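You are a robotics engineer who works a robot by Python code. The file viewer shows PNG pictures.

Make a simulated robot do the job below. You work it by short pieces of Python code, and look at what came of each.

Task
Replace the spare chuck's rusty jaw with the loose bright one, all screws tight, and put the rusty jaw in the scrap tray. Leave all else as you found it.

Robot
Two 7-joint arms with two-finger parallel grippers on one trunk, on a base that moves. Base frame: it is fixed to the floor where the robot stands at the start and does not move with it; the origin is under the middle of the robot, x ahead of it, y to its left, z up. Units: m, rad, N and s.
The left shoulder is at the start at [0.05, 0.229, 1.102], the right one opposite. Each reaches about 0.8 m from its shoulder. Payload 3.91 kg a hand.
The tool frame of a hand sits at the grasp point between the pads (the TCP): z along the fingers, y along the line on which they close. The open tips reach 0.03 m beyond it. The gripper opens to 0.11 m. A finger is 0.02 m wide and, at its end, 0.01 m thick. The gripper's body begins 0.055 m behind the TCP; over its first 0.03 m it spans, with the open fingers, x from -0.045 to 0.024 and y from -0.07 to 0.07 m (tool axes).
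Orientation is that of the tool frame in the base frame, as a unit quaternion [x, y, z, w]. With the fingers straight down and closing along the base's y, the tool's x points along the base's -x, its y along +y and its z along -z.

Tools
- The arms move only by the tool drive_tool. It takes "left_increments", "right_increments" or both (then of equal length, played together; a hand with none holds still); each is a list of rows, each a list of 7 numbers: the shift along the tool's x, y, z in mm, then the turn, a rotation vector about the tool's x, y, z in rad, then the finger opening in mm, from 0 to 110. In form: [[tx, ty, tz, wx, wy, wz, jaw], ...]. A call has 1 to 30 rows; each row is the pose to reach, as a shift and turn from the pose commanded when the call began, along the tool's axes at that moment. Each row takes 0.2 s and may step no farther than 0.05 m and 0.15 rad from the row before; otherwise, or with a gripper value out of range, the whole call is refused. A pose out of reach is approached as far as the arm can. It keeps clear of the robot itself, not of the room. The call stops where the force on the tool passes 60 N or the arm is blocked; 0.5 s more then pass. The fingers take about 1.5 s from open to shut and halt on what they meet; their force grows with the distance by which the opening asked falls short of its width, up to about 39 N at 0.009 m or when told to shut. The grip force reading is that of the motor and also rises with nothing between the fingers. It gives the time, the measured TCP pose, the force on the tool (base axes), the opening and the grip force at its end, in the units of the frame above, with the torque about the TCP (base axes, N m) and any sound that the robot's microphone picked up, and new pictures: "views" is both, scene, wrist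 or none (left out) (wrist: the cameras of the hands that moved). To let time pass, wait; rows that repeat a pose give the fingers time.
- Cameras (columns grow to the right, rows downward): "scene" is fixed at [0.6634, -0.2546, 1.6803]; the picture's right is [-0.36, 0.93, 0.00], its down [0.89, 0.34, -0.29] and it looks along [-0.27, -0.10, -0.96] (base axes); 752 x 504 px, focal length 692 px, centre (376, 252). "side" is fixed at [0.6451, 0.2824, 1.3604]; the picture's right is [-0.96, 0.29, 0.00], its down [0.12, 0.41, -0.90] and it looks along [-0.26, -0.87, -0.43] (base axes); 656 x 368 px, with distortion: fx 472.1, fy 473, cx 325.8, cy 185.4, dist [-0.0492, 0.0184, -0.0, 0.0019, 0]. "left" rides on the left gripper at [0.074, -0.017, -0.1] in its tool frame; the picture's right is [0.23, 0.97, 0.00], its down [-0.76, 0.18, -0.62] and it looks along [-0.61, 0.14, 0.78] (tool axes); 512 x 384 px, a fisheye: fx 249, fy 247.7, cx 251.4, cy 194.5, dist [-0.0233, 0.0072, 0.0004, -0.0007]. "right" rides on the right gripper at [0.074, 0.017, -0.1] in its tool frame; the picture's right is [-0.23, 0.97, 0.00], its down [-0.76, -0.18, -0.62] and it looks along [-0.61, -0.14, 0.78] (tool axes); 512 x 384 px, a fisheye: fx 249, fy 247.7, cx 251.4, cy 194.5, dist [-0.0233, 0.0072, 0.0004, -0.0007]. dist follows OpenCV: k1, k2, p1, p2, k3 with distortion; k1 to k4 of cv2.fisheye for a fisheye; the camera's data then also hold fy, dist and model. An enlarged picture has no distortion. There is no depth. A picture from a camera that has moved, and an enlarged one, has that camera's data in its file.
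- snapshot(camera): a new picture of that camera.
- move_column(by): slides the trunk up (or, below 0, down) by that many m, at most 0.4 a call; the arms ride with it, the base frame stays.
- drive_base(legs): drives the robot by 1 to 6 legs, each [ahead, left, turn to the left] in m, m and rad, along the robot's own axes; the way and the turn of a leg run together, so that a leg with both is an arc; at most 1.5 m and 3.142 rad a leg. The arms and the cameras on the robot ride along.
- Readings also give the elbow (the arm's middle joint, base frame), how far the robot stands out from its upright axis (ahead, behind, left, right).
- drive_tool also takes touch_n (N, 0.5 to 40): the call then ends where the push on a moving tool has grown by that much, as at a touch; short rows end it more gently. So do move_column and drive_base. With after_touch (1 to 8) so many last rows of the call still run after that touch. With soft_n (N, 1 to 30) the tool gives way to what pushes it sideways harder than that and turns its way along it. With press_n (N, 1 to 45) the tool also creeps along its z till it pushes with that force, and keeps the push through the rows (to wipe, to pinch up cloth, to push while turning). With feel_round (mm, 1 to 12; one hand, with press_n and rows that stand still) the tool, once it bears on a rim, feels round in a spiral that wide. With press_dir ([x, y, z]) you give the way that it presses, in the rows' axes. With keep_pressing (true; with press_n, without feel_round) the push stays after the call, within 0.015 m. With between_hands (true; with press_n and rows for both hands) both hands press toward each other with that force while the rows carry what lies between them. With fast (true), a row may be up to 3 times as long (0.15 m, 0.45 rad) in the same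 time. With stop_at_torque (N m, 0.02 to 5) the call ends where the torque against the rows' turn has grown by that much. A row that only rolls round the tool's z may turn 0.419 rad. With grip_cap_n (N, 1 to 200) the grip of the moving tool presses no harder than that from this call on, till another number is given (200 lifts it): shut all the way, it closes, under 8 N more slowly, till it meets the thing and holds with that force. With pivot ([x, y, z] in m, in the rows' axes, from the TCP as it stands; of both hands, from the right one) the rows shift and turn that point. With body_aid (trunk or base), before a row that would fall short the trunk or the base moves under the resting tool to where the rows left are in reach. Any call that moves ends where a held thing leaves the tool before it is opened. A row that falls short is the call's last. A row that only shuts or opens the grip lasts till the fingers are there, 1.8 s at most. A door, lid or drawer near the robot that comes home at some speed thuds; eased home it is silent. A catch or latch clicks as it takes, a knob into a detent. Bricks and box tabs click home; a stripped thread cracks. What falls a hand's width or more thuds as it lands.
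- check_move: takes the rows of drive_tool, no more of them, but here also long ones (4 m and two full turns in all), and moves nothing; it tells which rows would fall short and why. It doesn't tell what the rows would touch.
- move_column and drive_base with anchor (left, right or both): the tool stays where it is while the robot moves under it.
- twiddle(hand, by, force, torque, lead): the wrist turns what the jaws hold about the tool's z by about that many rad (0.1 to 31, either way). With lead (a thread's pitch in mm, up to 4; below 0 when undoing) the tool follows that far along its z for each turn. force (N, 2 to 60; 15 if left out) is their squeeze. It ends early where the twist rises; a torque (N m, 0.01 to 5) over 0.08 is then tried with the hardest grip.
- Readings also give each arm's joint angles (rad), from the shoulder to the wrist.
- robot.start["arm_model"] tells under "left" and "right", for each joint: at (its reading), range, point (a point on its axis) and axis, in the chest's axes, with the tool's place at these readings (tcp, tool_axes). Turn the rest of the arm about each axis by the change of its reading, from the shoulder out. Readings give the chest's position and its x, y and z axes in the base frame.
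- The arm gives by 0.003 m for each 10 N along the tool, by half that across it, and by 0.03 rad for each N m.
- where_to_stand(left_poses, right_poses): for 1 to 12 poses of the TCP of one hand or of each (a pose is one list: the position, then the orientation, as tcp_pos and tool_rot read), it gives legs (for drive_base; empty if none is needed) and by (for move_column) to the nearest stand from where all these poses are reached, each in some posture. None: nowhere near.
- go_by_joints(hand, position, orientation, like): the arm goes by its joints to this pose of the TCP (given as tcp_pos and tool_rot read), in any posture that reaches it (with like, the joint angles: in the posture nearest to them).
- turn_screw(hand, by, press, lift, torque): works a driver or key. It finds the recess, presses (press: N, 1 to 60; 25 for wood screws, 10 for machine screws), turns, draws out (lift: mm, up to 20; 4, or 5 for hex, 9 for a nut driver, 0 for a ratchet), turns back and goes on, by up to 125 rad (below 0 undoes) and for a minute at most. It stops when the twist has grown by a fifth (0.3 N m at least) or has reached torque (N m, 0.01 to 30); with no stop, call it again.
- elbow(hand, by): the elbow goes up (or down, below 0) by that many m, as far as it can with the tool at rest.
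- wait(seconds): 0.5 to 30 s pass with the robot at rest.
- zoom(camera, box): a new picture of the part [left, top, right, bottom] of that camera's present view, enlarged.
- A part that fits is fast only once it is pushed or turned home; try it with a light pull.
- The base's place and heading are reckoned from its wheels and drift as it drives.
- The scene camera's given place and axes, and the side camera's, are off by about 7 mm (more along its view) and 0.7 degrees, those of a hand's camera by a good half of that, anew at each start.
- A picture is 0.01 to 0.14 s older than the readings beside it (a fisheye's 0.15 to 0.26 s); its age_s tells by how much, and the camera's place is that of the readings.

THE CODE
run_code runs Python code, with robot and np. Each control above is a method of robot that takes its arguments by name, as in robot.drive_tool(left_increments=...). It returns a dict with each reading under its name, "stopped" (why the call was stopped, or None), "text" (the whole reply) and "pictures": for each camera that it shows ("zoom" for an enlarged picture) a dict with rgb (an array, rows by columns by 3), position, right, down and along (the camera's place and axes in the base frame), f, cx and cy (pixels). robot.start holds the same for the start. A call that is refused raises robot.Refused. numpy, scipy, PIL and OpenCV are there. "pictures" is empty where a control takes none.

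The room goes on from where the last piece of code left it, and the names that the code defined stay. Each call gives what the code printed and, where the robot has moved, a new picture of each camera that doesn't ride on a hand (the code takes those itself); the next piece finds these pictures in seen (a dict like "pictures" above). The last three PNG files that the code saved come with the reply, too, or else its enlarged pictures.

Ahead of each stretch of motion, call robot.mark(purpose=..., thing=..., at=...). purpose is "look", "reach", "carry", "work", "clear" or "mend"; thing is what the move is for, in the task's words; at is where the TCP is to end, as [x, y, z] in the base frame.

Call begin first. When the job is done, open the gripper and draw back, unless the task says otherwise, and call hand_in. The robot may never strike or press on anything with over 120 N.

Request:
begin()

```text
The code runs in /workdir/runs/start0.
clock: 0.0
left_tcp_pos: [0.4102, -0.0721, 1.082]
left_tool_rot: [0.0, 1.0, 0.0, 0.0]
left_ft_force: [-0.1, 0.0, -0.5]
left_ft_torque: [0.0, 0.04, -0.03]
left_grip_width: 0.1101
left_finger_force: 0.0
left_joint angles: [1.812, -0.007, -1.311, 1.36, -1.381, 1.869, -1.716]
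left_elbow: [0.3521, 0.2097, 1.1786]
right_tcp_pos: [0.3603, -0.4204, 1.0974]
right_tool_rot: [0.0, 1.0, 0.0, 0.001]
right_ft_force: [-0.3, 0.0, 0.2]
right_ft_torque: [-0.02, 0.01, 0.03]
right_grip_width: 0.1098
right_finger_force: 0.1
right_joint angles: [0.002, 2.115, 0.194, 1.806, 2.145, -1.611, 0.302]
right_elbow: [0.0672, -0.4918, 1.2652]
trunk travel left (down, up): [-0.322, 0.181]
robot x, y, heading: [0.0021, 0.0005, -0.001]
stands out: [0.455, 0.295, 0.295, 0.562]
chest position: [0.0011, -0.0006, 1.1022]
chest axes: [[1.0, 0.0, 0.0], [0.0, 1.0, 0.0], [0.0, 0.0, 1.0]]
at 0 s; pictures: scene, side
```

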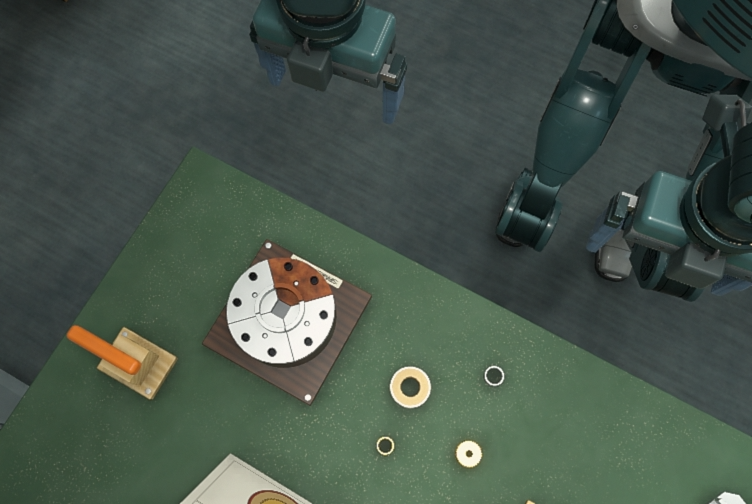

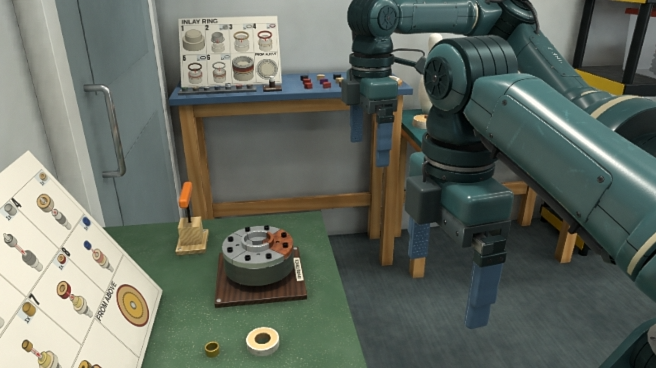

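```python
from PIL import Image
import cv2, json
print(robot.start.keys())
print(robot.start['arm_model'])
def save(p,name):
    Image.fromarray(p['rgb']).save(name)
L=robot.snapshot(camera='left')['pictures']['left']; R=robot.snapshot(camera='right')['pictures']['right']
print({k:v for k,v in L.items() if k!='rgb'})
print({k:v for k,v in R.items() if k!='rgb'})
Image.fromarray(L['rgb']).resize((1024,768),Image.LANCZOS).save('L.png');Image.fromarray(R['rgb']).resize((1024,768),Image.LANCZOS).save('R.png')
z=robot.zoom(camera='scene',box=[190,225,390,415])['pictures']['zoom']; save(z,'z.png')
print({k:v for k,v in z.items() if k!='rgb'}, z['rgb'].shape)
```

```text
dict_keys(['stopped', 'text', 'clock', 'left_tcp_pos', 'left_tool_rot', 'left_ft_force', 'left_ft_torque', 'left_grip_width', 'left_finger_force', 'left_joint angles', 'left_elbow', 'right_tcp_pos', 'right_tool_rot', 'right_ft_force', 'right_ft_torque', 'right_grip_width', 'right_finger_force', 'right_joint angles', 'right_elbow', 'trunk travel left (down, up)', 'robot x, y, heading', 'stands out', 'chest position', 'chest axes', 'pictures', 'arm_model'])
{'left': {'at': [1.81148, -0.00628, -1.30987, 1.35979, -1.38038, 1.86872, -1.71496], 'range': [[-1.15192, 2.96706], [-0.40143, 2.56563], [-2.56563, 2.56563], [0.03491, 2.51327], [-2.86234, 2.86234], [-2.00713, 2.00713], [-3.00197, 3.00197]], 'point': [[0.05, 0.1646, 0.0], [0.05, 0.229, 0.0], [0.1403, 0.2284, 0.0222], [0.3497, 0.2077, 0.0789], [0.3822, 0.1208, 0.1107], [0.4102, -0.0722, 0.1705], [0.4102, -0.0721, 0.1155]], 'axis': [[0.0, -1.0, 0.0], [-0.2384, 0.0, 0.9712], [-0.9712, 0.0063, -0.2383], [0.2287, -0.2579, -0.9387], [-0.1375, 0.946, -0.2934], [0.9896, 0.1438, 0.0], [0.0, -0.0001, 1.0]], 'slides': [False, False, False, False, False, False, False], 'tcp':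 [0.4102, -0.0721, -0.0195], 'tool_axes': [[-1.0, -0.0002, 0.0], [-0.0002, 1.0, 0.0001], [0.0, 0.0001, -1.0]]}, 'right': {'at': [0.0014, 2.11551, 0.19303, 1.80694, 2.14466, -1.61042, 0.30142], 'range': [[-1.15192, 2.96706], [-0.40143, 2.56563], [-2.56563, 2.56563], [0.03491, 2.51327], [-2.86234, 2.86234], [-2.00713, 2.00713], [-3.00197, 3.00197]], 'point': [[0.05, -0.1646, 0.0], [0.05, -0.229, 0.0], [0.0499, -0.3085, 0.0482], [0.0694, -0.4922, 0.1639], [0.1656, -0.4798, 0.1786], [0.3602, -0.4193, 0.1867], [0.3602, -0.4193, 0.1317]], 'axis': [[0.0, -1.0, 0.0], [-1.0, 0.0, -0.0013], [-0.0007, -0.8553, 0.5181], [-0.193, 0.5085, 0.8392], [0.9541, 0.2967, 0.0396], [0.297, -0.9549, 0.0], [0.0, 0.0, -1.0]], 'slides': [False, False, False, False, False, False, False], 'tcp': [0.3602, -0.4193, -0.0033], 'tool_axes': [[-1.0, -0.0001, 0.0], [-0.0001, 1.0, 0.0], [0.0, 0.0, -1.0]]}}
{'position': array([ 0.3361, -0.0892,  1.183 ]), 'right': array([-2.286e-01,  9.735e-01, -1.000e-04]), 'down': array([0.7611, 0.1788, 0.6236]), 'along': array([ 0.6071,  0.1425, -0.7818]), 'f': 249.0, 'cx': 251.4, 'cy': 194.5, 'fy': 247.7, 'dist': array([-0.0233,  0.0072,  0.0004, -0.0007]), 'model': 'fisheye', 'age_s': 0.176}
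{'position': array([ 0.2859, -0.4029,  1.1992]), 'right': array([ 2.267e-01,  9.740e-01, -9.000e-04]), 'down': array([ 0.7617, -0.1767,  0.6233]), 'along': array([ 0.6069, -0.1419, -0.782 ]), 'f': 249.0, 'cx': 251.4, 'cy': 194.5, 'fy': 247.7, 'dist': array([-0.0233,  0.0072,  0.0004, -0.0007]), 'model': 'fisheye', 'age_s': 0.188}
{'position': array([ 0.6634, -0.2546,  1.6803]), 'right': array([-0.3571,  0.934 ,  0.    ]), 'down': array([ 0.8934,  0.3416, -0.2917]), 'along': array([-0.2724, -0.1042, -0.9565]), 'f': 1836.6, 'cx': 604.1, 'cy': 71.6, 'age_s': 0.108} (504, 752, 3)
at 0 s; pictures: L.png, R.png, z.png
```

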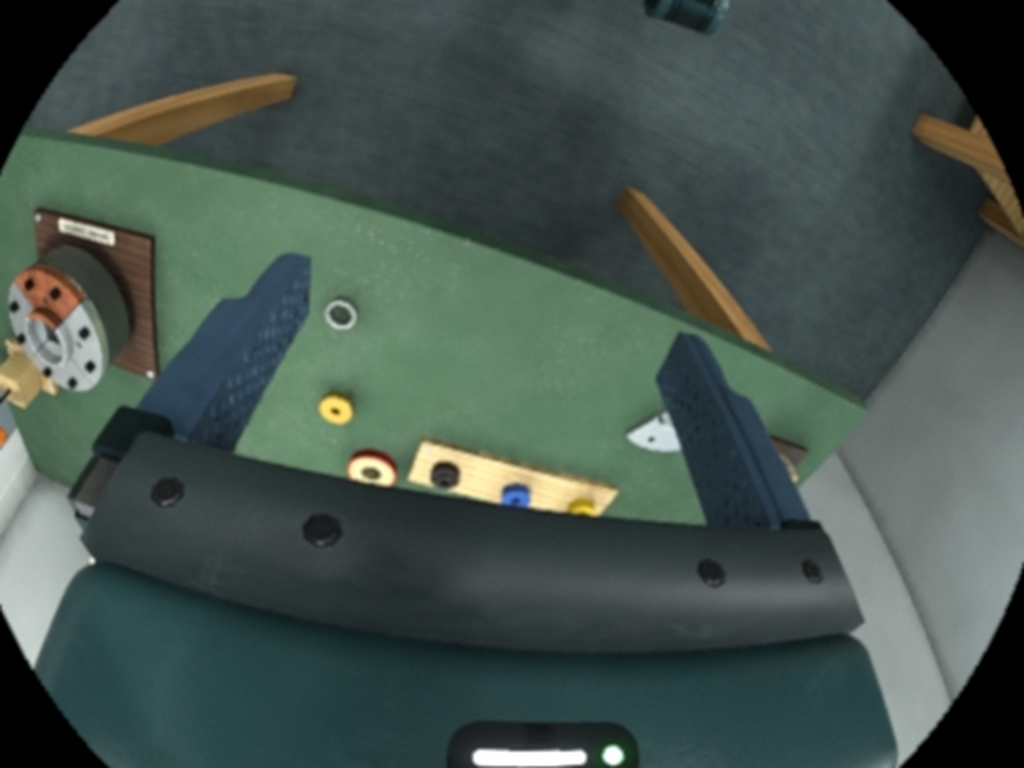

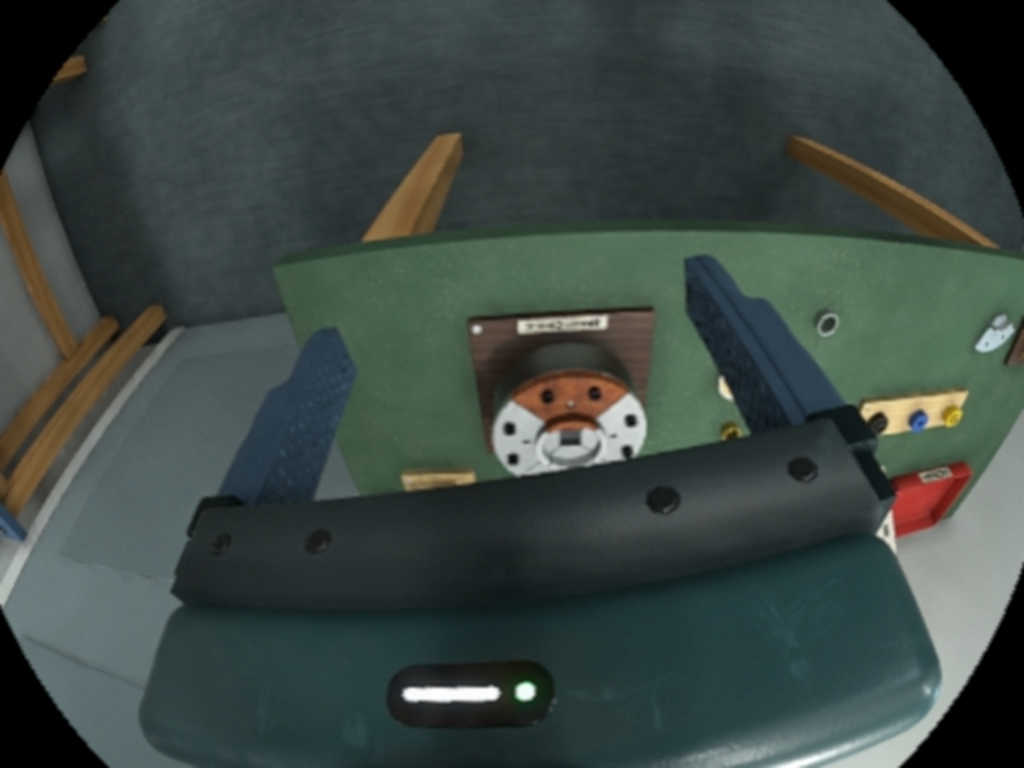

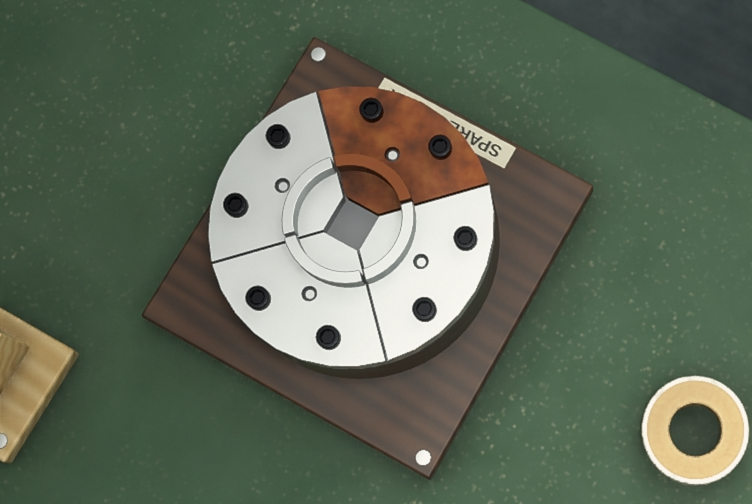

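```python
P0=robot.start['pictures']; L0=L; R0=R
def zm(cam,box,name=None):
    z=robot.zoom(camera=cam,box=box)['pictures']['zoom']
    if name: save(z,name)
    return z
zs1=zm('side',[205,215,315,310],'a.png')
zs2=zm('side',[150,175,230,260],'b.png')
zc1=zm('scene',[255,245,345,315],'c.png')
for z in (zs1,zs2,zc1): print({k:v for k,v in z.items() if k!='rgb'}, z['rgb'].shape)
```

```text
{'position': array([0.6451, 0.2824, 1.3604]), 'right': array([-0.9568,  0.2906,  0.    ]), 'down': array([ 0.1239,  0.4079, -0.9046]), 'along': array([-0.2629, -0.8655, -0.4263]), 'f': 1839.6, 'cx': 586.4, 'cy': -115.1, 'age_s': 0.113} (373, 656, 3)
{'position': array([0.6451, 0.2824, 1.3604]), 'right': array([-0.9568,  0.2906,  0.    ]), 'down': array([ 0.1239,  0.4079, -0.9046]), 'along': array([-0.2629, -0.8655, -0.4263]), 'f': 2057.1, 'cx': 924.3, 'cy': 45.5, 'age_s': 0.113} (373, 656, 3)
{'position': array([ 0.6634, -0.2546,  1.6803]), 'right': array([-0.3571,  0.934 ,  0.    ]), 'down': array([ 0.8934,  0.3416, -0.2917]), 'along': array([-0.2724, -0.1042, -0.9565]), 'f': 4985.0, 'cx': 923.2, 'cy': 50.4, 'age_s': 0.108} (504, 752, 3)
at 0 s; pictures: a.png, b.png, c.png
```

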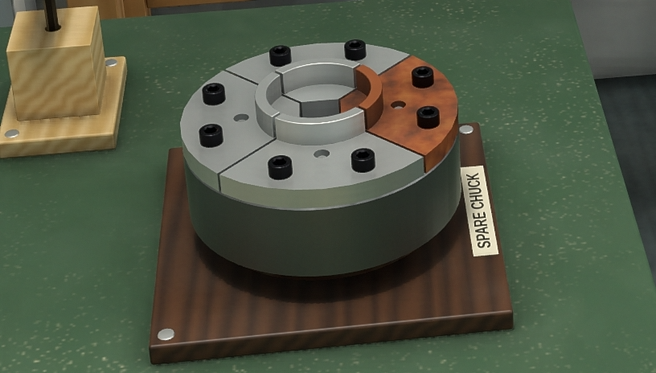

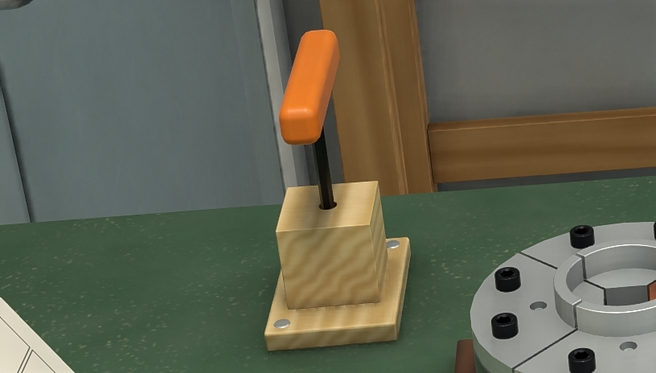

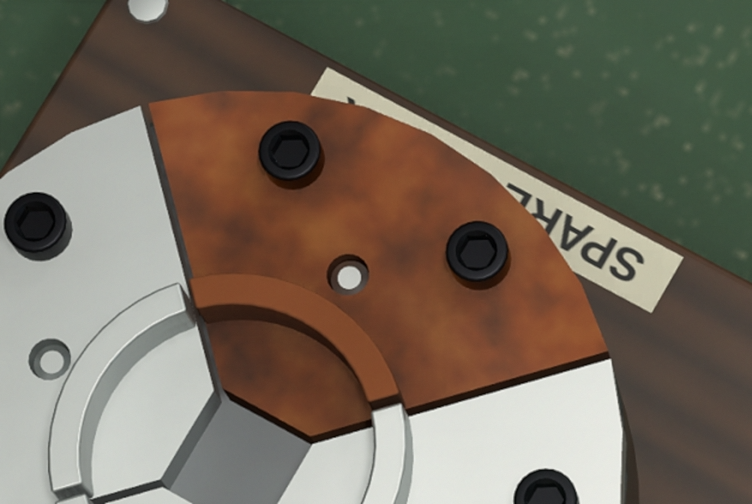

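```python
zl1=zm('left',[290,170,440,280],'a.png')
zr1=zm('right',[420,130,512,290],'b.png')
zr2=zm('right',[225,145,340,245],'c.png')
for z in (zl1,zr1,zr2): print({k:v for k,v in z.items() if k!='rgb'}, z['rgb'].shape)
```

```text
{'position': array([ 0.3361, -0.0892,  1.183 ]), 'right': array([-2.286e-01,  9.735e-01, -1.000e-04]), 'down': array([0.7611, 0.1788, 0.6236]), 'along': array([ 0.6071,  0.1425, -0.7818]), 'f': 592.1, 'cx': -93.2, 'cy': 155.4, 'age_s': 0.176} (512, 512, 3)
{'position': array([ 0.2859, -0.4029,  1.1992]), 'right': array([ 2.267e-01,  9.740e-01, -9.000e-04]), 'down': array([ 0.7617, -0.1767,  0.6233]), 'along': array([ 0.6069, -0.1419, -0.782 ]), 'f': 195.6, 'cx': 92.3, 'cy': 92.3, 'age_s': 0.188} (512, 512, 3)
{'position': array([ 0.2859, -0.4029,  1.1992]), 'right': array([ 2.267e-01,  9.740e-01, -9.000e-04]), 'down': array([ 0.7617, -0.1767,  0.6233]), 'along': array([ 0.6069, -0.1419, -0.782 ]), 'f': 1050.7, 'cx': 113.6, 'cy': 253.6, 'age_s': 0.188} (512, 512, 3)
at 0 s; pictures: a.png, b.png, c.png
```

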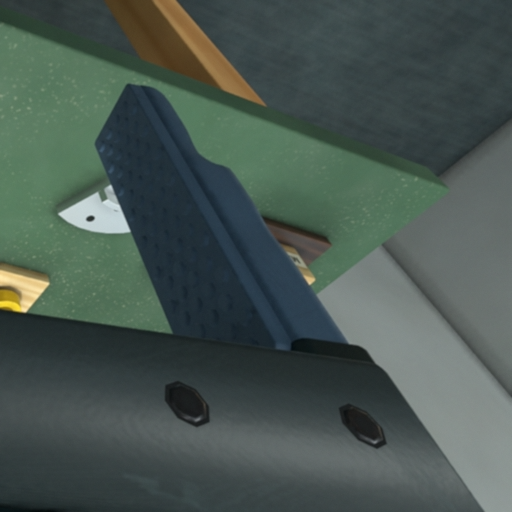

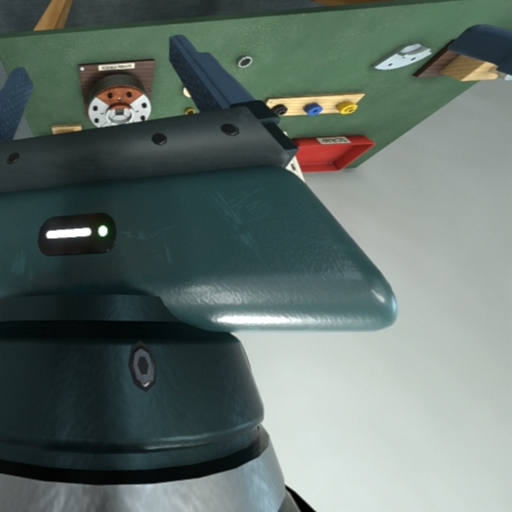

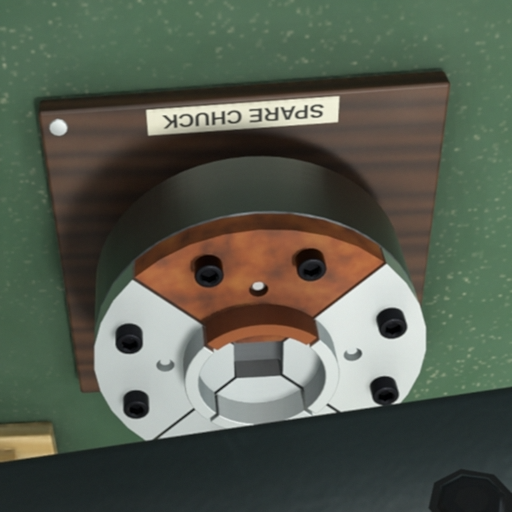

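```python
zc2=zm('scene',[55,310,185,410],'a.png')
zc3=zm('scene',[660,440,752,504],'b.png')
zs3=zm('side',[0,140,330,368],'c.png')
```

```text
at 0 s; pictures: a.png, b.png, c.png
```

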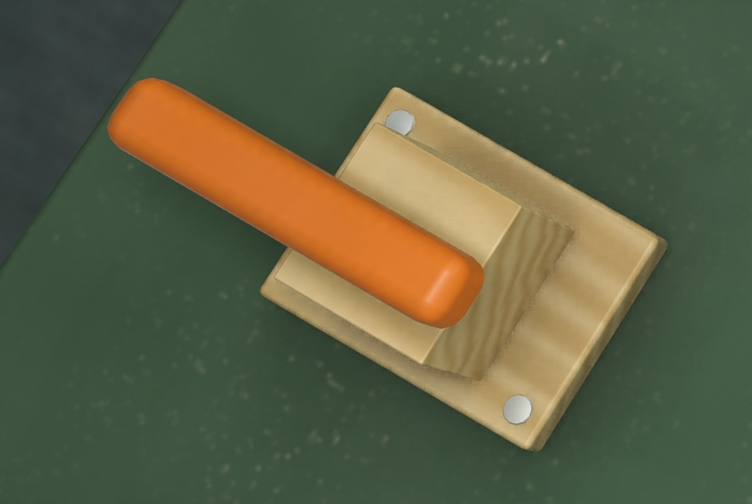

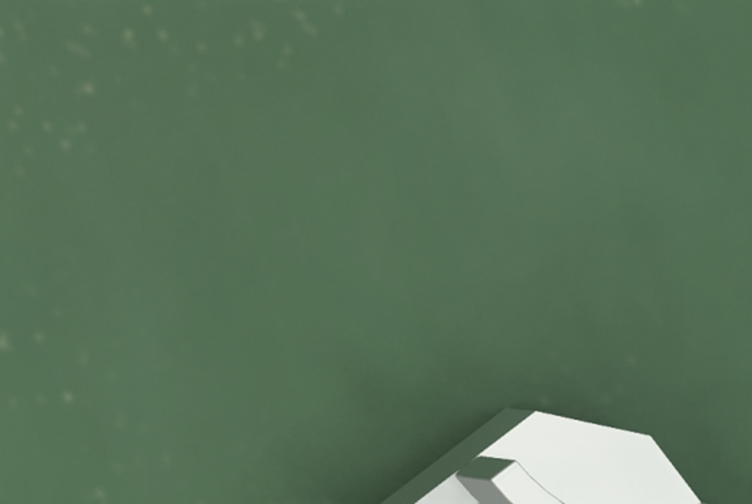

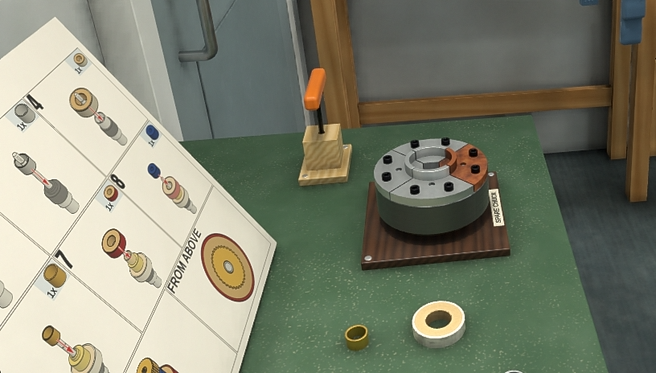

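```python
from scipy.spatial.transform import Rotation as Rot
np.set_printoptions(precision=4,suppress=True,linewidth=150)
def ray(p,u,v):
    fx=p['f']; fy=p.get('fy',fx)
    x=(u-p['cx'])/fx; y=(v-p['cy'])/fy
    if 'dist' in p and p['dist'] is not None:
        K=np.array([[fx,0,p['cx']],[0,fy,p['cy']],[0,0,1.]])
        pt=np.array([[[u,v]]],float)
        if p.get('model')=='fisheye': x,y=cv2.fisheye.undistortPoints(pt,K,np.array(p['dist'],float))[0,0]
        else: x,y=cv2.undistortPoints(pt,K,np.array(p['dist'],float))[0,0]
    d=np.array(p['right'])*x+np.array(p['down'])*y+np.array(p['along'])
    return np.array(p['position'],float),d/np.linalg.norm(d)
def tri(*rs):
    A=np.zeros((3,3));b=np.zeros(3)
    for o,d in rs:
        M=np.eye(3)-np.outer(d,d);A+=M;b+=M@o
    X=np.linalg.solve(A,b)
    return X,np.array([np.linalg.norm(np.cross(X-o,d)) for o,d in rs])
def onz(r,z):
    o,d=r; return o+d*(z-o[2])/d[2]
def proj(p,X):
    d=np.array(X)-p['position']; c=np.array([d@p['right'],d@p['down'],d@p['along']])
    fx=p['f']; fy=p.get('fy',fx)
    if p.get('model')=='fisheye':
        r=np.hypot(c[0],c[1]); th=np.arctan2(r,c[2]);k=p['dist']
        td=th*(1+k[0]*th**2+k[1]*th**4+k[2]*th**6+k[3]*th**8)
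        return np.array([p['cx']+fx*td*c[0]/r,p['cy']+fy*td*c[1]/r])
    return np.array([p['cx']+fx*c[0]/c[2],p['cy']+fy*c[1]/c[2]])
zc0=zm('scene',[190,225,390,415])
sc=dict(A=(371,109),B=(439,146),C=(465,237),D=(424,308),E=(328,336),F=(257,297),G=(235,204),H=(277,135))
sd=dict(B=(428,112),A=(422,71),C=(363,154),D=(280,161),E=(210,129),F=(212,88),G=(279,50),H=(354,44))
rr=dict(A=(208,274),B=(312,268),C=(393,326),D=(386,394),H=(127,342),G=(135,408))
for k in sc:
    a=ray(zc0,*sc[k]);b=ray(zs1,*sd[k])
    print(k,*tri(a,b))
    if k in rr:
        c=ray(zr2,*rr[k]); print('    ',*tri(a,c),*tri(b,c),*tri(a,b,c))
print('bolt1',*tri(ray(zc0,318,54),ray(zs1,466,129),ray(zr2,58,127)))
print('bolt2',*tri(ray(zc0,423,457),ray(zs1,166,334)))
print('key bolts',*tri(ray(zc2,400,122),ray(zs2,392,243)),*tri(ray(zc2,517,409),ray(zs2,282,323)))
print('key ends',*tri(ray(zc2,132,102),ray(zs2,321,32)),*tri(ray(zc2,447,290),ray(zs2,299,110)))
```

```text
A [ 0.5047 -0.4226  0.9316] [0.0037 0.0037]
     [ 0.5026 -0.4216  0.939 ] [0.0008 0.0008] [ 0.5087 -0.4228  0.9313] [0.0005 0.0005] [ 0.5056 -0.4221  0.9335] [0.0042 0.0035 0.0016]
B [ 0.5092 -0.3897  0.9306] [0.0038 0.0038]
     [ 0.5074 -0.3888  0.9393] [0.0008 0.0008] [ 0.5137 -0.3888  0.9312] [0.0008 0.0008] [ 0.5104 -0.3887  0.9333] [0.0044 0.0036 0.0019]
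C [ 0.542  -0.3646  0.9313] [0.0042 0.0042]
     [ 0.5392 -0.3647  0.9385] [0.0013 0.0013] [ 0.5465 -0.3647  0.931 ] [0.0004 0.0004] [ 0.5428 -0.3644  0.933 ] [0.0047 0.004  0.0018]
D [ 0.5757 -0.369   0.9315] [0.0045 0.0045]
     [ 0.5723 -0.3692  0.938 ] [0.0012 0.0012] [ 0.5803 -0.3694  0.9309] [0.0002 0.0002] [ 0.5763 -0.369   0.9329] [0.0049 0.0042 0.0016]
E [ 0.6006 -0.401   0.9321] [0.0047 0.0047]
F [ 0.5961 -0.4346  0.9319] [0.0046 0.0046]
G [ 0.5633 -0.4592  0.932 ] [0.0042 0.0042]
     [ 0.5599 -0.4584  0.9375] [0.0006 0.0006] [ 0.5673 -0.4605  0.9307] [0. 0.] [ 0.5637 -0.4592  0.9329] [0.0044 0.004  0.0011]
H [ 0.5295 -0.455   0.9318] [0.0039 0.0039]
     [ 0.5268 -0.4539  0.9382] [0.0006 0.0006] [ 0.5334 -0.4558  0.9309] [0.0002 0.0002] [ 0.5301 -0.4547  0.9331] [0.0042 0.0037 0.0013]
bolt1 [ 0.4766 -0.4685  0.8696] [0.0047 0.0037 0.0024]
bolt2 [ 0.629  -0.3542  0.8658] [0.0054 0.0054]
key bolts [ 0.6375 -0.5847  0.8671] [0.0043 0.0043] [ 0.6878 -0.5294  0.8666] [0.0046 0.0046]
key ends [ 0.6569 -0.5944  0.974 ] [0.0038 0.0038] [ 0.6683 -0.5167  0.9744] [0.0039 0.0039]
at 0 s; pictures: 014_zoom.png
```

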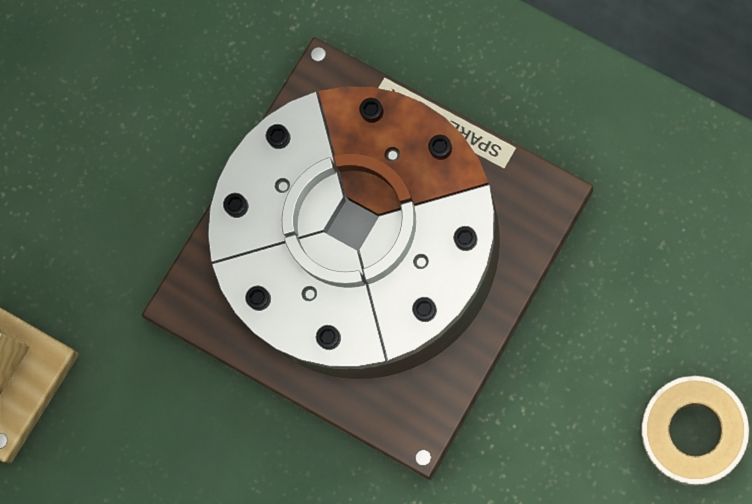

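```python
zl2=zm('left',[365,205,425,265],'a.png')
zr3=zm('right',[478,145,512,190],'b.png')
zr4=zm('right',[435,222,495,277],'c.png')
for z in (zl2,zr3,zr4): print({k:v for k,v in z.items() if k!='rgb'}, z['rgb'].shape)
print('jaw',onz(ray(L0,330,217),0.865),onz(ray(R0,497,168),0.865))
print('block',onz(ray(L0,402,224),0.865))
print('tray',onz(ray(R0,485,232),0.875),onz(ray(R0,468,262),0.875),onz(ray(R0,447,241),0.875))
print('table corners',onz(ray(L0,433,204),0.855),onz(ray(R0,138,133),0.855),onz(ray(P0['scene'],193,148),0.855),onz(ray(P0['scene'],751,436),0.855))
print('sheet',onz(ray(P0['scene'],231,454),0.86),onz(ray(P0['side'],162,290),0.86),onz(ray(P0['side'],142,367),0.86))
print('legs',onz(ray(L0,146,42),0.0),onz(ray(L0,314,96),0.0),onz(ray(R0,224,68),0.0),onz(ray(R0,396,71),0.0))
```

```text
{'position': array([ 0.3361, -0.0892,  1.183 ]), 'right': array([-0.2286,  0.9735, -0.0001]), 'down': array([0.7611, 0.1788, 0.6236]), 'along': array([ 0.6071,  0.1425, -0.7818]), 'f': 1315.9, 'cx': -649.8, 'cy': -11.3, 'age_s': 0.176} (512, 512, 3)
{'position': array([ 0.2859, -0.4029,  1.1992]), 'right': array([ 0.2267,  0.974 , -0.0009]), 'down': array([ 0.7617, -0.1767,  0.6233]), 'along': array([ 0.6069, -0.1419, -0.782 ]), 'f': 953.1, 'cx': -1262.0, 'cy': 437.9, 'age_s': 0.188} (512, 512, 3)
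{'position': array([ 0.2859, -0.4029,  1.1992]), 'right': array([ 0.2267,  0.974 , -0.0009]), 'down': array([ 0.7617, -0.1767,  0.6233]), 'along': array([ 0.6069, -0.1419, -0.782 ]), 'f': 702.5, 'cx': -652.4, 'cy': 8.6, 'age_s': 0.188} (512, 512, 3)
jaw [0.6018 0.1215 0.865 ] [0.5992 0.1326 0.865 ]
block [0.5884 0.2999 0.865 ]
tray [0.8461 0.2086 0.875 ] [1.0099 0.2155 0.875 ] [0.8179 0.0228 0.875 ]
table corners [0.5262 0.3623 0.855 ] [ 0.3881 -0.6141  0.855 ] [ 0.3811 -0.6184  0.855 ] [0.4811 0.1384 0.855 ]
sheet [ 0.713  -0.4122  0.86  ] [ 0.7249 -0.4156  0.86  ] [ 0.7505 -0.2454  0.86  ]
legs [ 0.4655 -0.5712  0.    ] [0.5787 0.2835 0.    ] [ 0.4416 -0.5727  0.    ] [0.5806 0.3019 0.    ]
at 0 s; pictures: a.png, b.png, c.png
```

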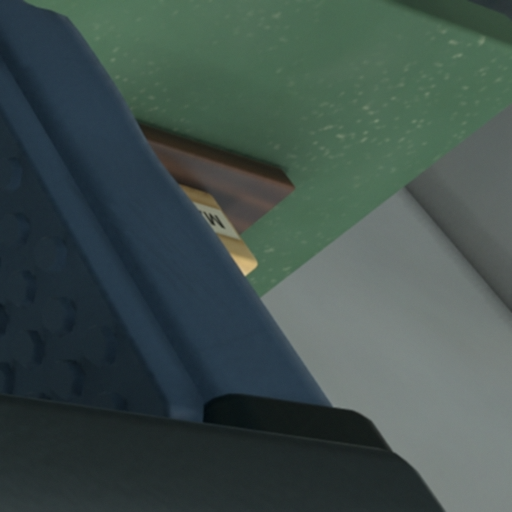

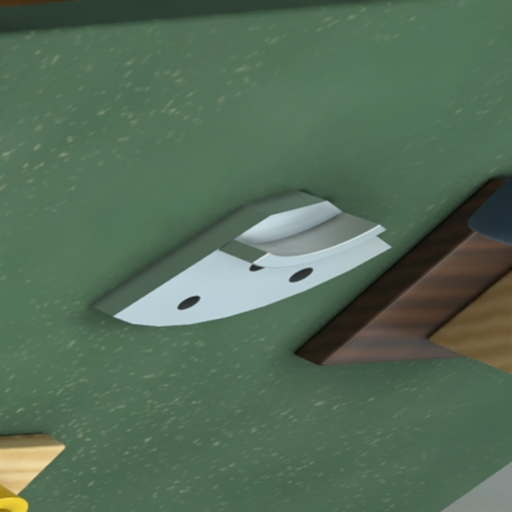

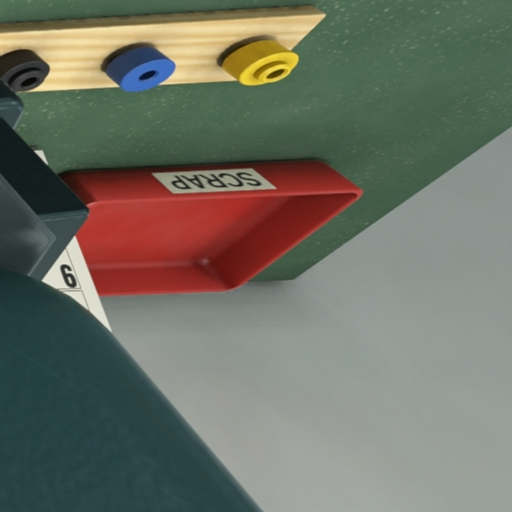

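```python
R0m=np.diag([-1.,1,-1])
def Ryaw(deg): return Rot.from_euler('z',deg,degrees=True).as_matrix()@R0m
def pose(p,deg): return list(map(float,p))+list(map(float,Rot.from_matrix(Ryaw(deg)).as_quat()))
zm('scene',[480,0,752,300],'a.png'); zm('side',[456,200,656,368],'b.png')
zs4=zm('side',[218,220,298,272],'c.png')
a=onz(ray(zc3,535,411),0.865);b=onz(ray(zc3,651,436),0.865);print(a,b,np.degrees(np.arctan2(*(b-a)[1::-1])))
print('tray rim',onz(ray(zr4,362,192),0.885),onz(ray(zr4,230,291),0.885),onz(ray(zr4,88,203),0.885),'foot',onz(ray(zr4,318,159),0.857),onz(ray(zr4,62,172),0.857))
print('wheels',onz(ray(P0['scene'],528,215),0.06),onz(ray(P0['scene'],660,275),0.06))
r=robot.where_to_stand(left_poses=[pose([0.53,-0.41,0.96],82),pose([0.53,-0.41,0.96],262),pose([0.58,0.15,0.9],98),pose([0.87,0.11,0.9],82),pose([0.87,0.11,0.98],82)],
  right_poses=[pose([0.663,-0.555,0.965],82),pose([0.663,-0.555,1.06],82),pose([0.507,-0.42,1.04],82),pose([0.51,-0.39,1.04],82)])
print(r['text'])
r=robot.where_to_stand(left_poses=[pose([0.53,-0.41,0.96],82),pose([0.53,-0.41,0.96],262),pose([0.58,0.15,0.9],98)],
  right_poses=[pose([0.663,-0.555,0.965],82),pose([0.663,-0.555,1.06],82),pose([0.507,-0.42,1.04],82),pose([0.51,-0.39,1.04],82)])
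print(r['text'])
```

```text
[0.5538 0.1188 0.865 ] [0.5512 0.1348 0.865 ] 99.06132025091051
tray rim [0.8596 0.214  0.885 ] [0.9926 0.1933 0.885 ] [0.8297 0.0273 0.885 ] foot [0.8563 0.211  0.857 ] [0.8302 0.0303 0.857 ]
wheels [-0.0229 -0.1124  0.06  ] [0.0107 0.2321 0.06  ]
legs: [[0.3, -0.225, 0.0], [0.0, 0.0, -0.262]]
by: 0.0
legs: [[0.225, -0.225, 0.0]]
by: 0.0
at 0 s; pictures: scene, side, a.png, b.png, c.png
```

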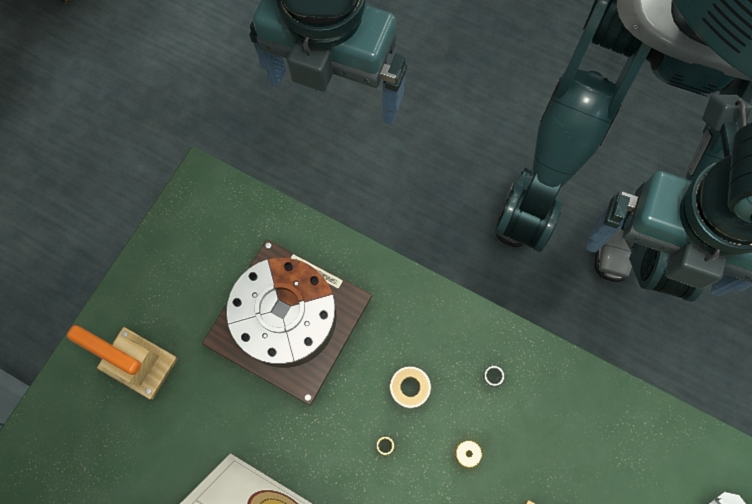

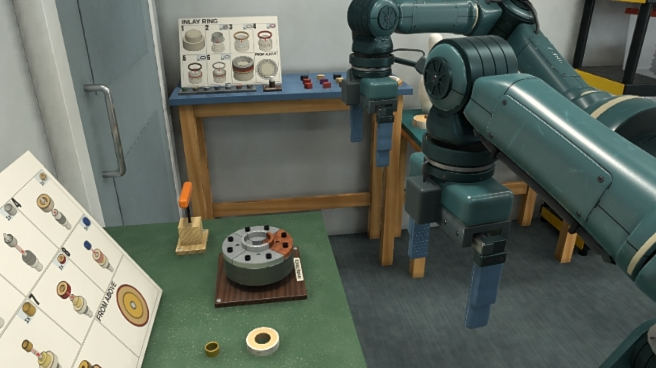

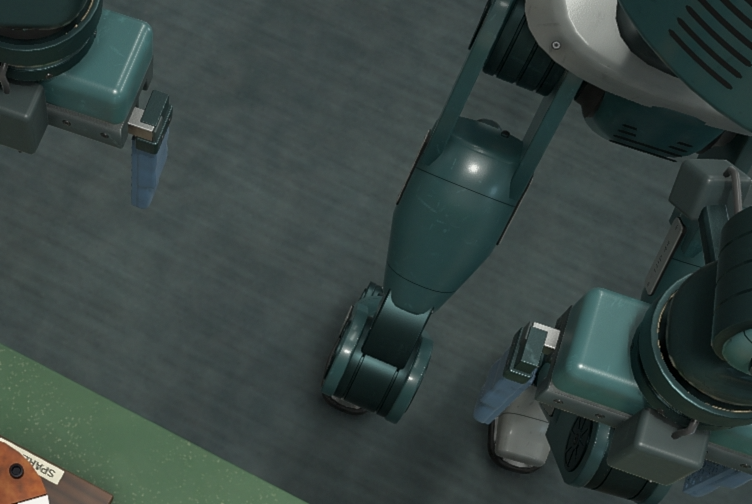

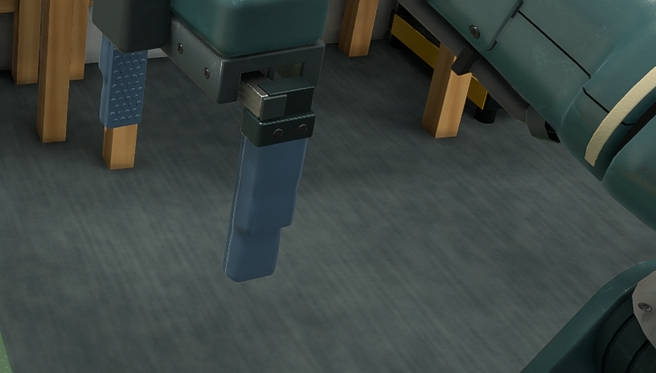

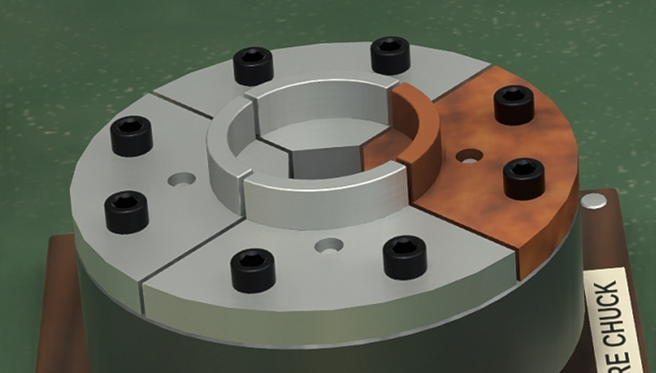

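```python
robot.mark(purpose='reach',thing='hex key',at=[0.49,-0.67,1.097])
S=robot.drive_base(legs=[[0.238,-0.167,-0.2]])
print(S['text'])
def snap(cam,name=None,sc=2):
    p=robot.snapshot(camera=cam)['pictures'][cam]
    if name: Image.fromarray(p['rgb']).resize((p['rgb'].shape[1]*sc,p['rgb'].shape[0]*sc),Image.LANCZOS).save(name)
    return p
L1=snap('left','L.png');R1=snap('right','R.png')
```

```text
clock: 2.2
left_tcp_pos: [0.6059, -0.3463, 1.0819]
left_tool_rot: [0.107, 0.994, 0.0, 0.001]
left_ft_force: [-0.9, 0.4, -0.5]
left_ft_torque: [-0.01, -0.03, 0.0]
left_grip_width: 0.1101
left_finger_force: 0.1
left_joint angles: [1.812, -0.007, -1.311, 1.36, -1.381, 1.869, -1.716]
left_elbow: [0.6047, -0.0636, 1.1789]
right_tcp_pos: [0.4815, -0.6767, 1.0992]
right_tool_rot: [0.107, 0.994, -0.001, 0.0]
right_ft_force: [0.0, -0.4, 0.1]
right_ft_torque: [-0.06, 0.01, 0.0]
right_grip_width: 0.1098
right_finger_force: 0.0
right_joint angles: [0.002, 2.115, 0.194, 1.806, 2.145, -1.611, 0.302]
right_elbow: [0.1832, -0.6868, 1.2659]
trunk travel left (down, up): [-0.322, 0.181]
robot x, y, heading: [0.2191, -0.1901, -0.215]
stands out: [0.455, 0.295, 0.295, 0.562]
chest position: [0.2197, -0.189, 1.1033]
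chest axes: [[0.9772, -0.2125, 0.0003], [0.2125, 0.9772, -0.0003], [-0.0002, 0.0004, 1.0]]
at 2 s; pictures: scene, side, L.png, R.png
```

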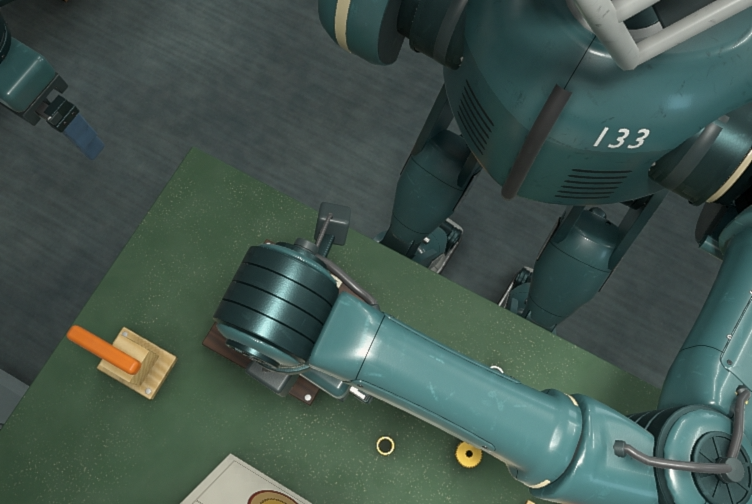

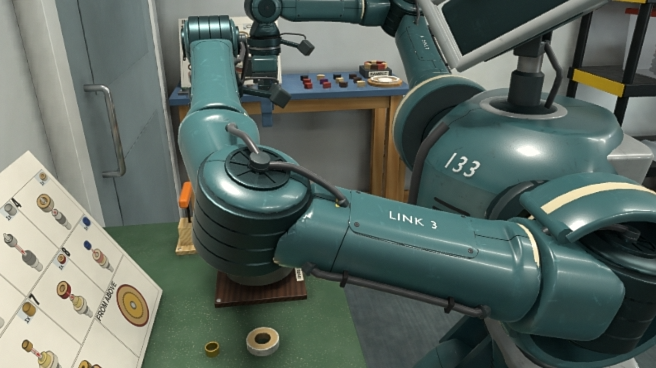

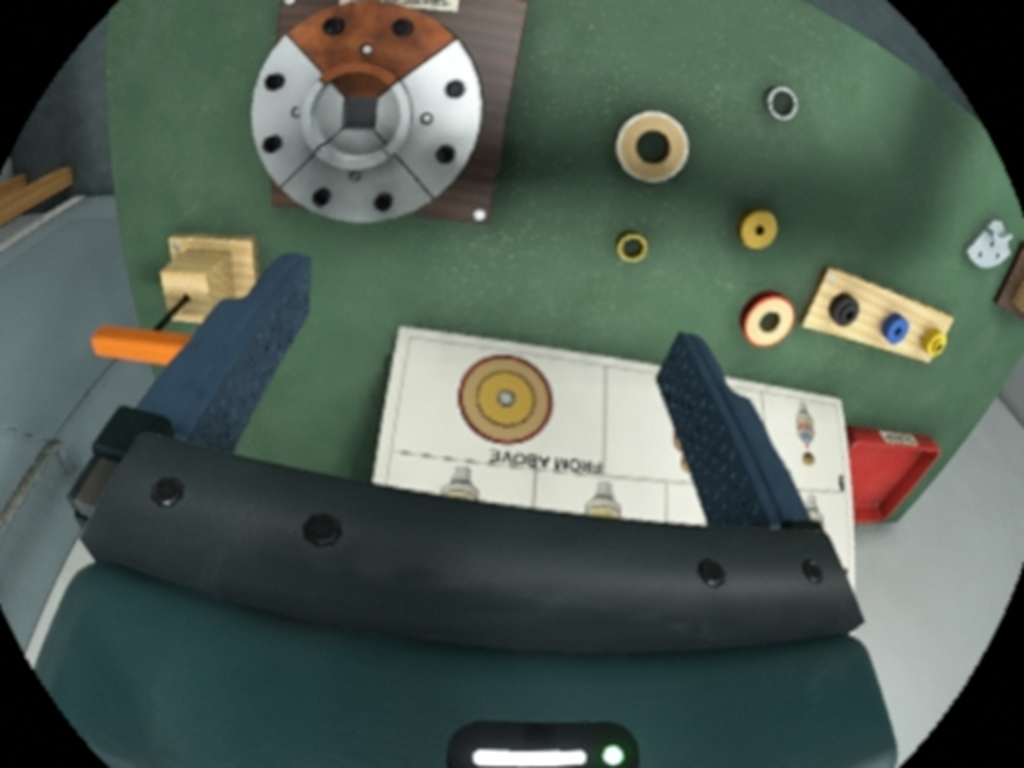

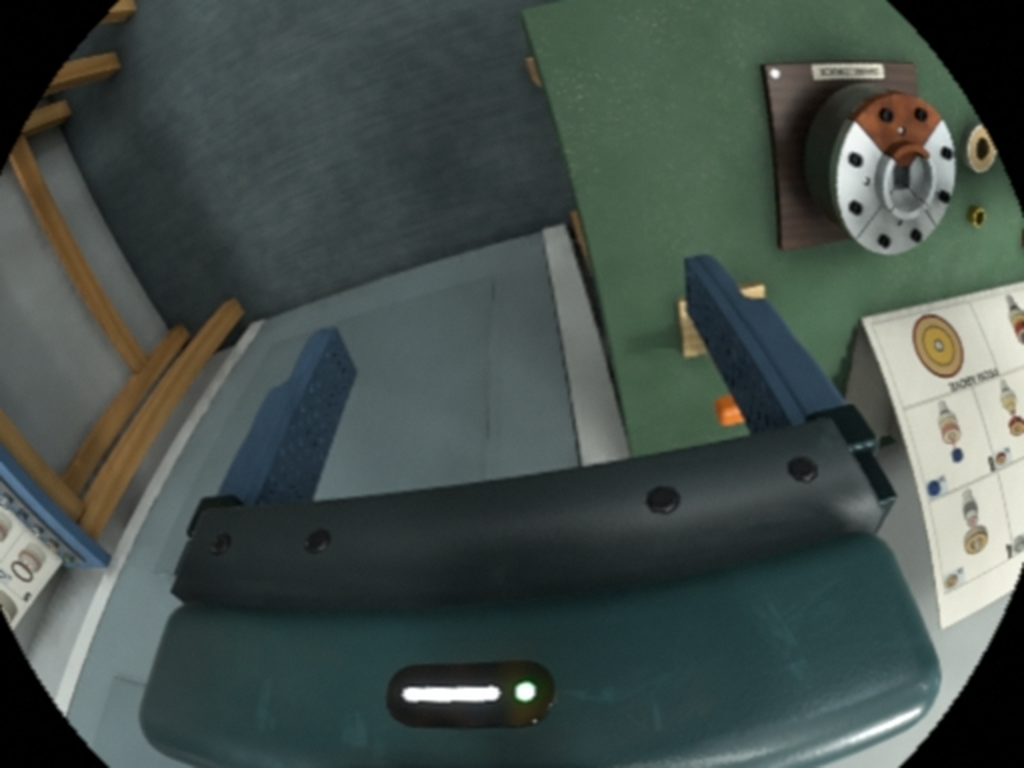

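```python
def Rcam(p): 
    M=np.array([p['right'],p['down'],p['along']]).T
    U,_,Vt=np.linalg.svd(M); return U@Vt
for nm,st,p,h in (('L0',robot.start,L0,'left'),('L1',S,L1,'left'),('R0',robot.start,R0,'right'),('R1',S,R1,'right')):
    Rt=Rot.from_quat(st[h+'_tool_rot']).as_matrix()
    print(nm,st[h+'_tcp_pos'],st[h+'_tool_rot'],Rt.T@(p['position']-np.array(st[h+'_tcp_pos'])),(Rt.T@Rcam(p)).T.ravel())
print(robot.snapshot(camera='left')['text'])
zL1=zm('left',[120,0,250,118],'a.png')
zR1=zm('right',[378,25,490,135],'b.png')
zL1k=zm('left',[40,105,140,195],'c.png')
zL1j=zm('left',[474,100,512,145]); zL1t=zm('left',[415,205,480,270])
```

```text
L0 [0.4102, -0.0721, 1.082] [0.0, 1.0, 0.0, 0.0] [ 0.0741 -0.0171 -0.101 ] [ 0.2286  0.9735  0.0001 -0.7611  0.1788 -0.6236 -0.6071  0.1425  0.7818]
L1 [0.6059, -0.3463, 1.0819] [0.107, 0.994, 0.0, 0.001] [ 0.0733 -0.0178 -0.101 ] [ 0.2296  0.9733  0.0007 -0.7623  0.1802 -0.6216 -0.6051  0.1422  0.7834]
R0 [0.3603, -0.4204, 1.0974] [0.0, 1.0, 0.0, 0.001] [ 0.0742  0.0175 -0.1019] [-0.2267  0.974   0.0013 -0.763  -0.1767 -0.6218 -0.6054 -0.1419  0.7832]
R1 [0.4815, -0.6767, 1.0992] [0.107, 0.994, -0.001, 0.0] [ 0.0736  0.0177 -0.1005] [-0.2257  0.9742 -0.0036 -0.7612 -0.1787 -0.6235 -0.608  -0.138   0.7819]
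taken
at 2 s; pictures: a.png, b.png, c.png
```

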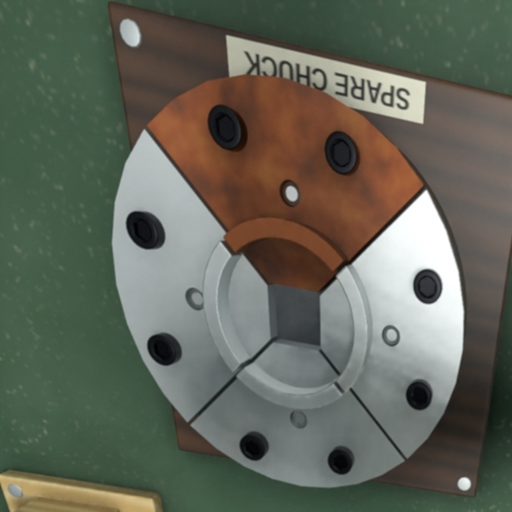

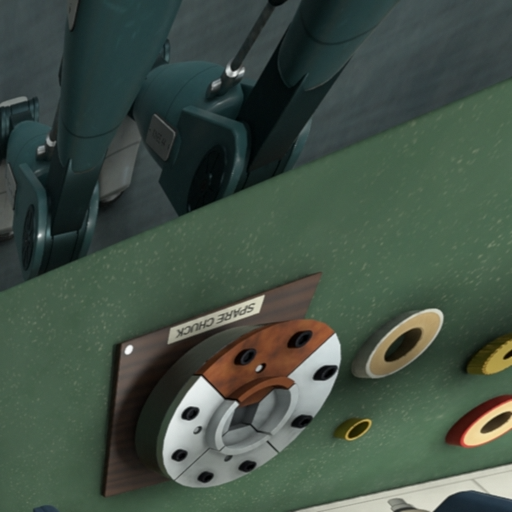

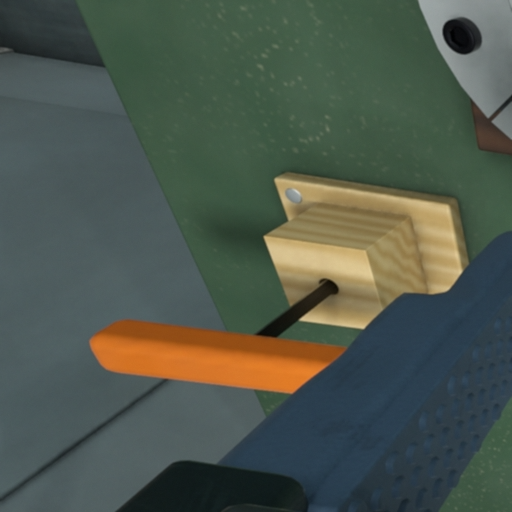

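```python
def tool(st,h): return np.array(st[h+'_tcp_pos'],float),Rot.from_quat(st[h+'_tool_rot']).as_matrix()
def zat(cam,full,X,half):
    u,v=proj(full,X); H,W=full['rgb'].shape[:2]
    b=[int(max(0,round(u-half))),int(max(0,round(v-half))),int(min(W,round(u+half))),int(min(H,round(v+half)))]
    return zm(cam,b)
def draw(p,pts,col=(255,0,0),pf=None):
    im=np.ascontiguousarray(p['rgb'].copy())
    for X in pts:
        u,v=(pf or proj)(p,X); cv2.drawMarker(im,(int(round(u)),int(round(v))),col,cv2.MARKER_CROSS,7,1)
    return im
ft={}
for h,full in (('left',L1),('right',R1)):
    t,Rt=tool(S,h); ims=[]
    for s in (-1,1):
        z=zat(h,full,t+Rt@[0,s*0.057,0.022],32); ft[h,s]=z
        ims.append(draw(z,[t+Rt@[x,s*0.055,0.03] for x in(-0.01,0.01)]))
    Image.fromarray(np.hstack(ims)).save(h+'.png')
Image.fromarray(np.hstack([zL1j['rgb'],zL1t['rgb']])).save('c.png')
```

```text
at 2 s; pictures: left.png, right.png, c.png
```

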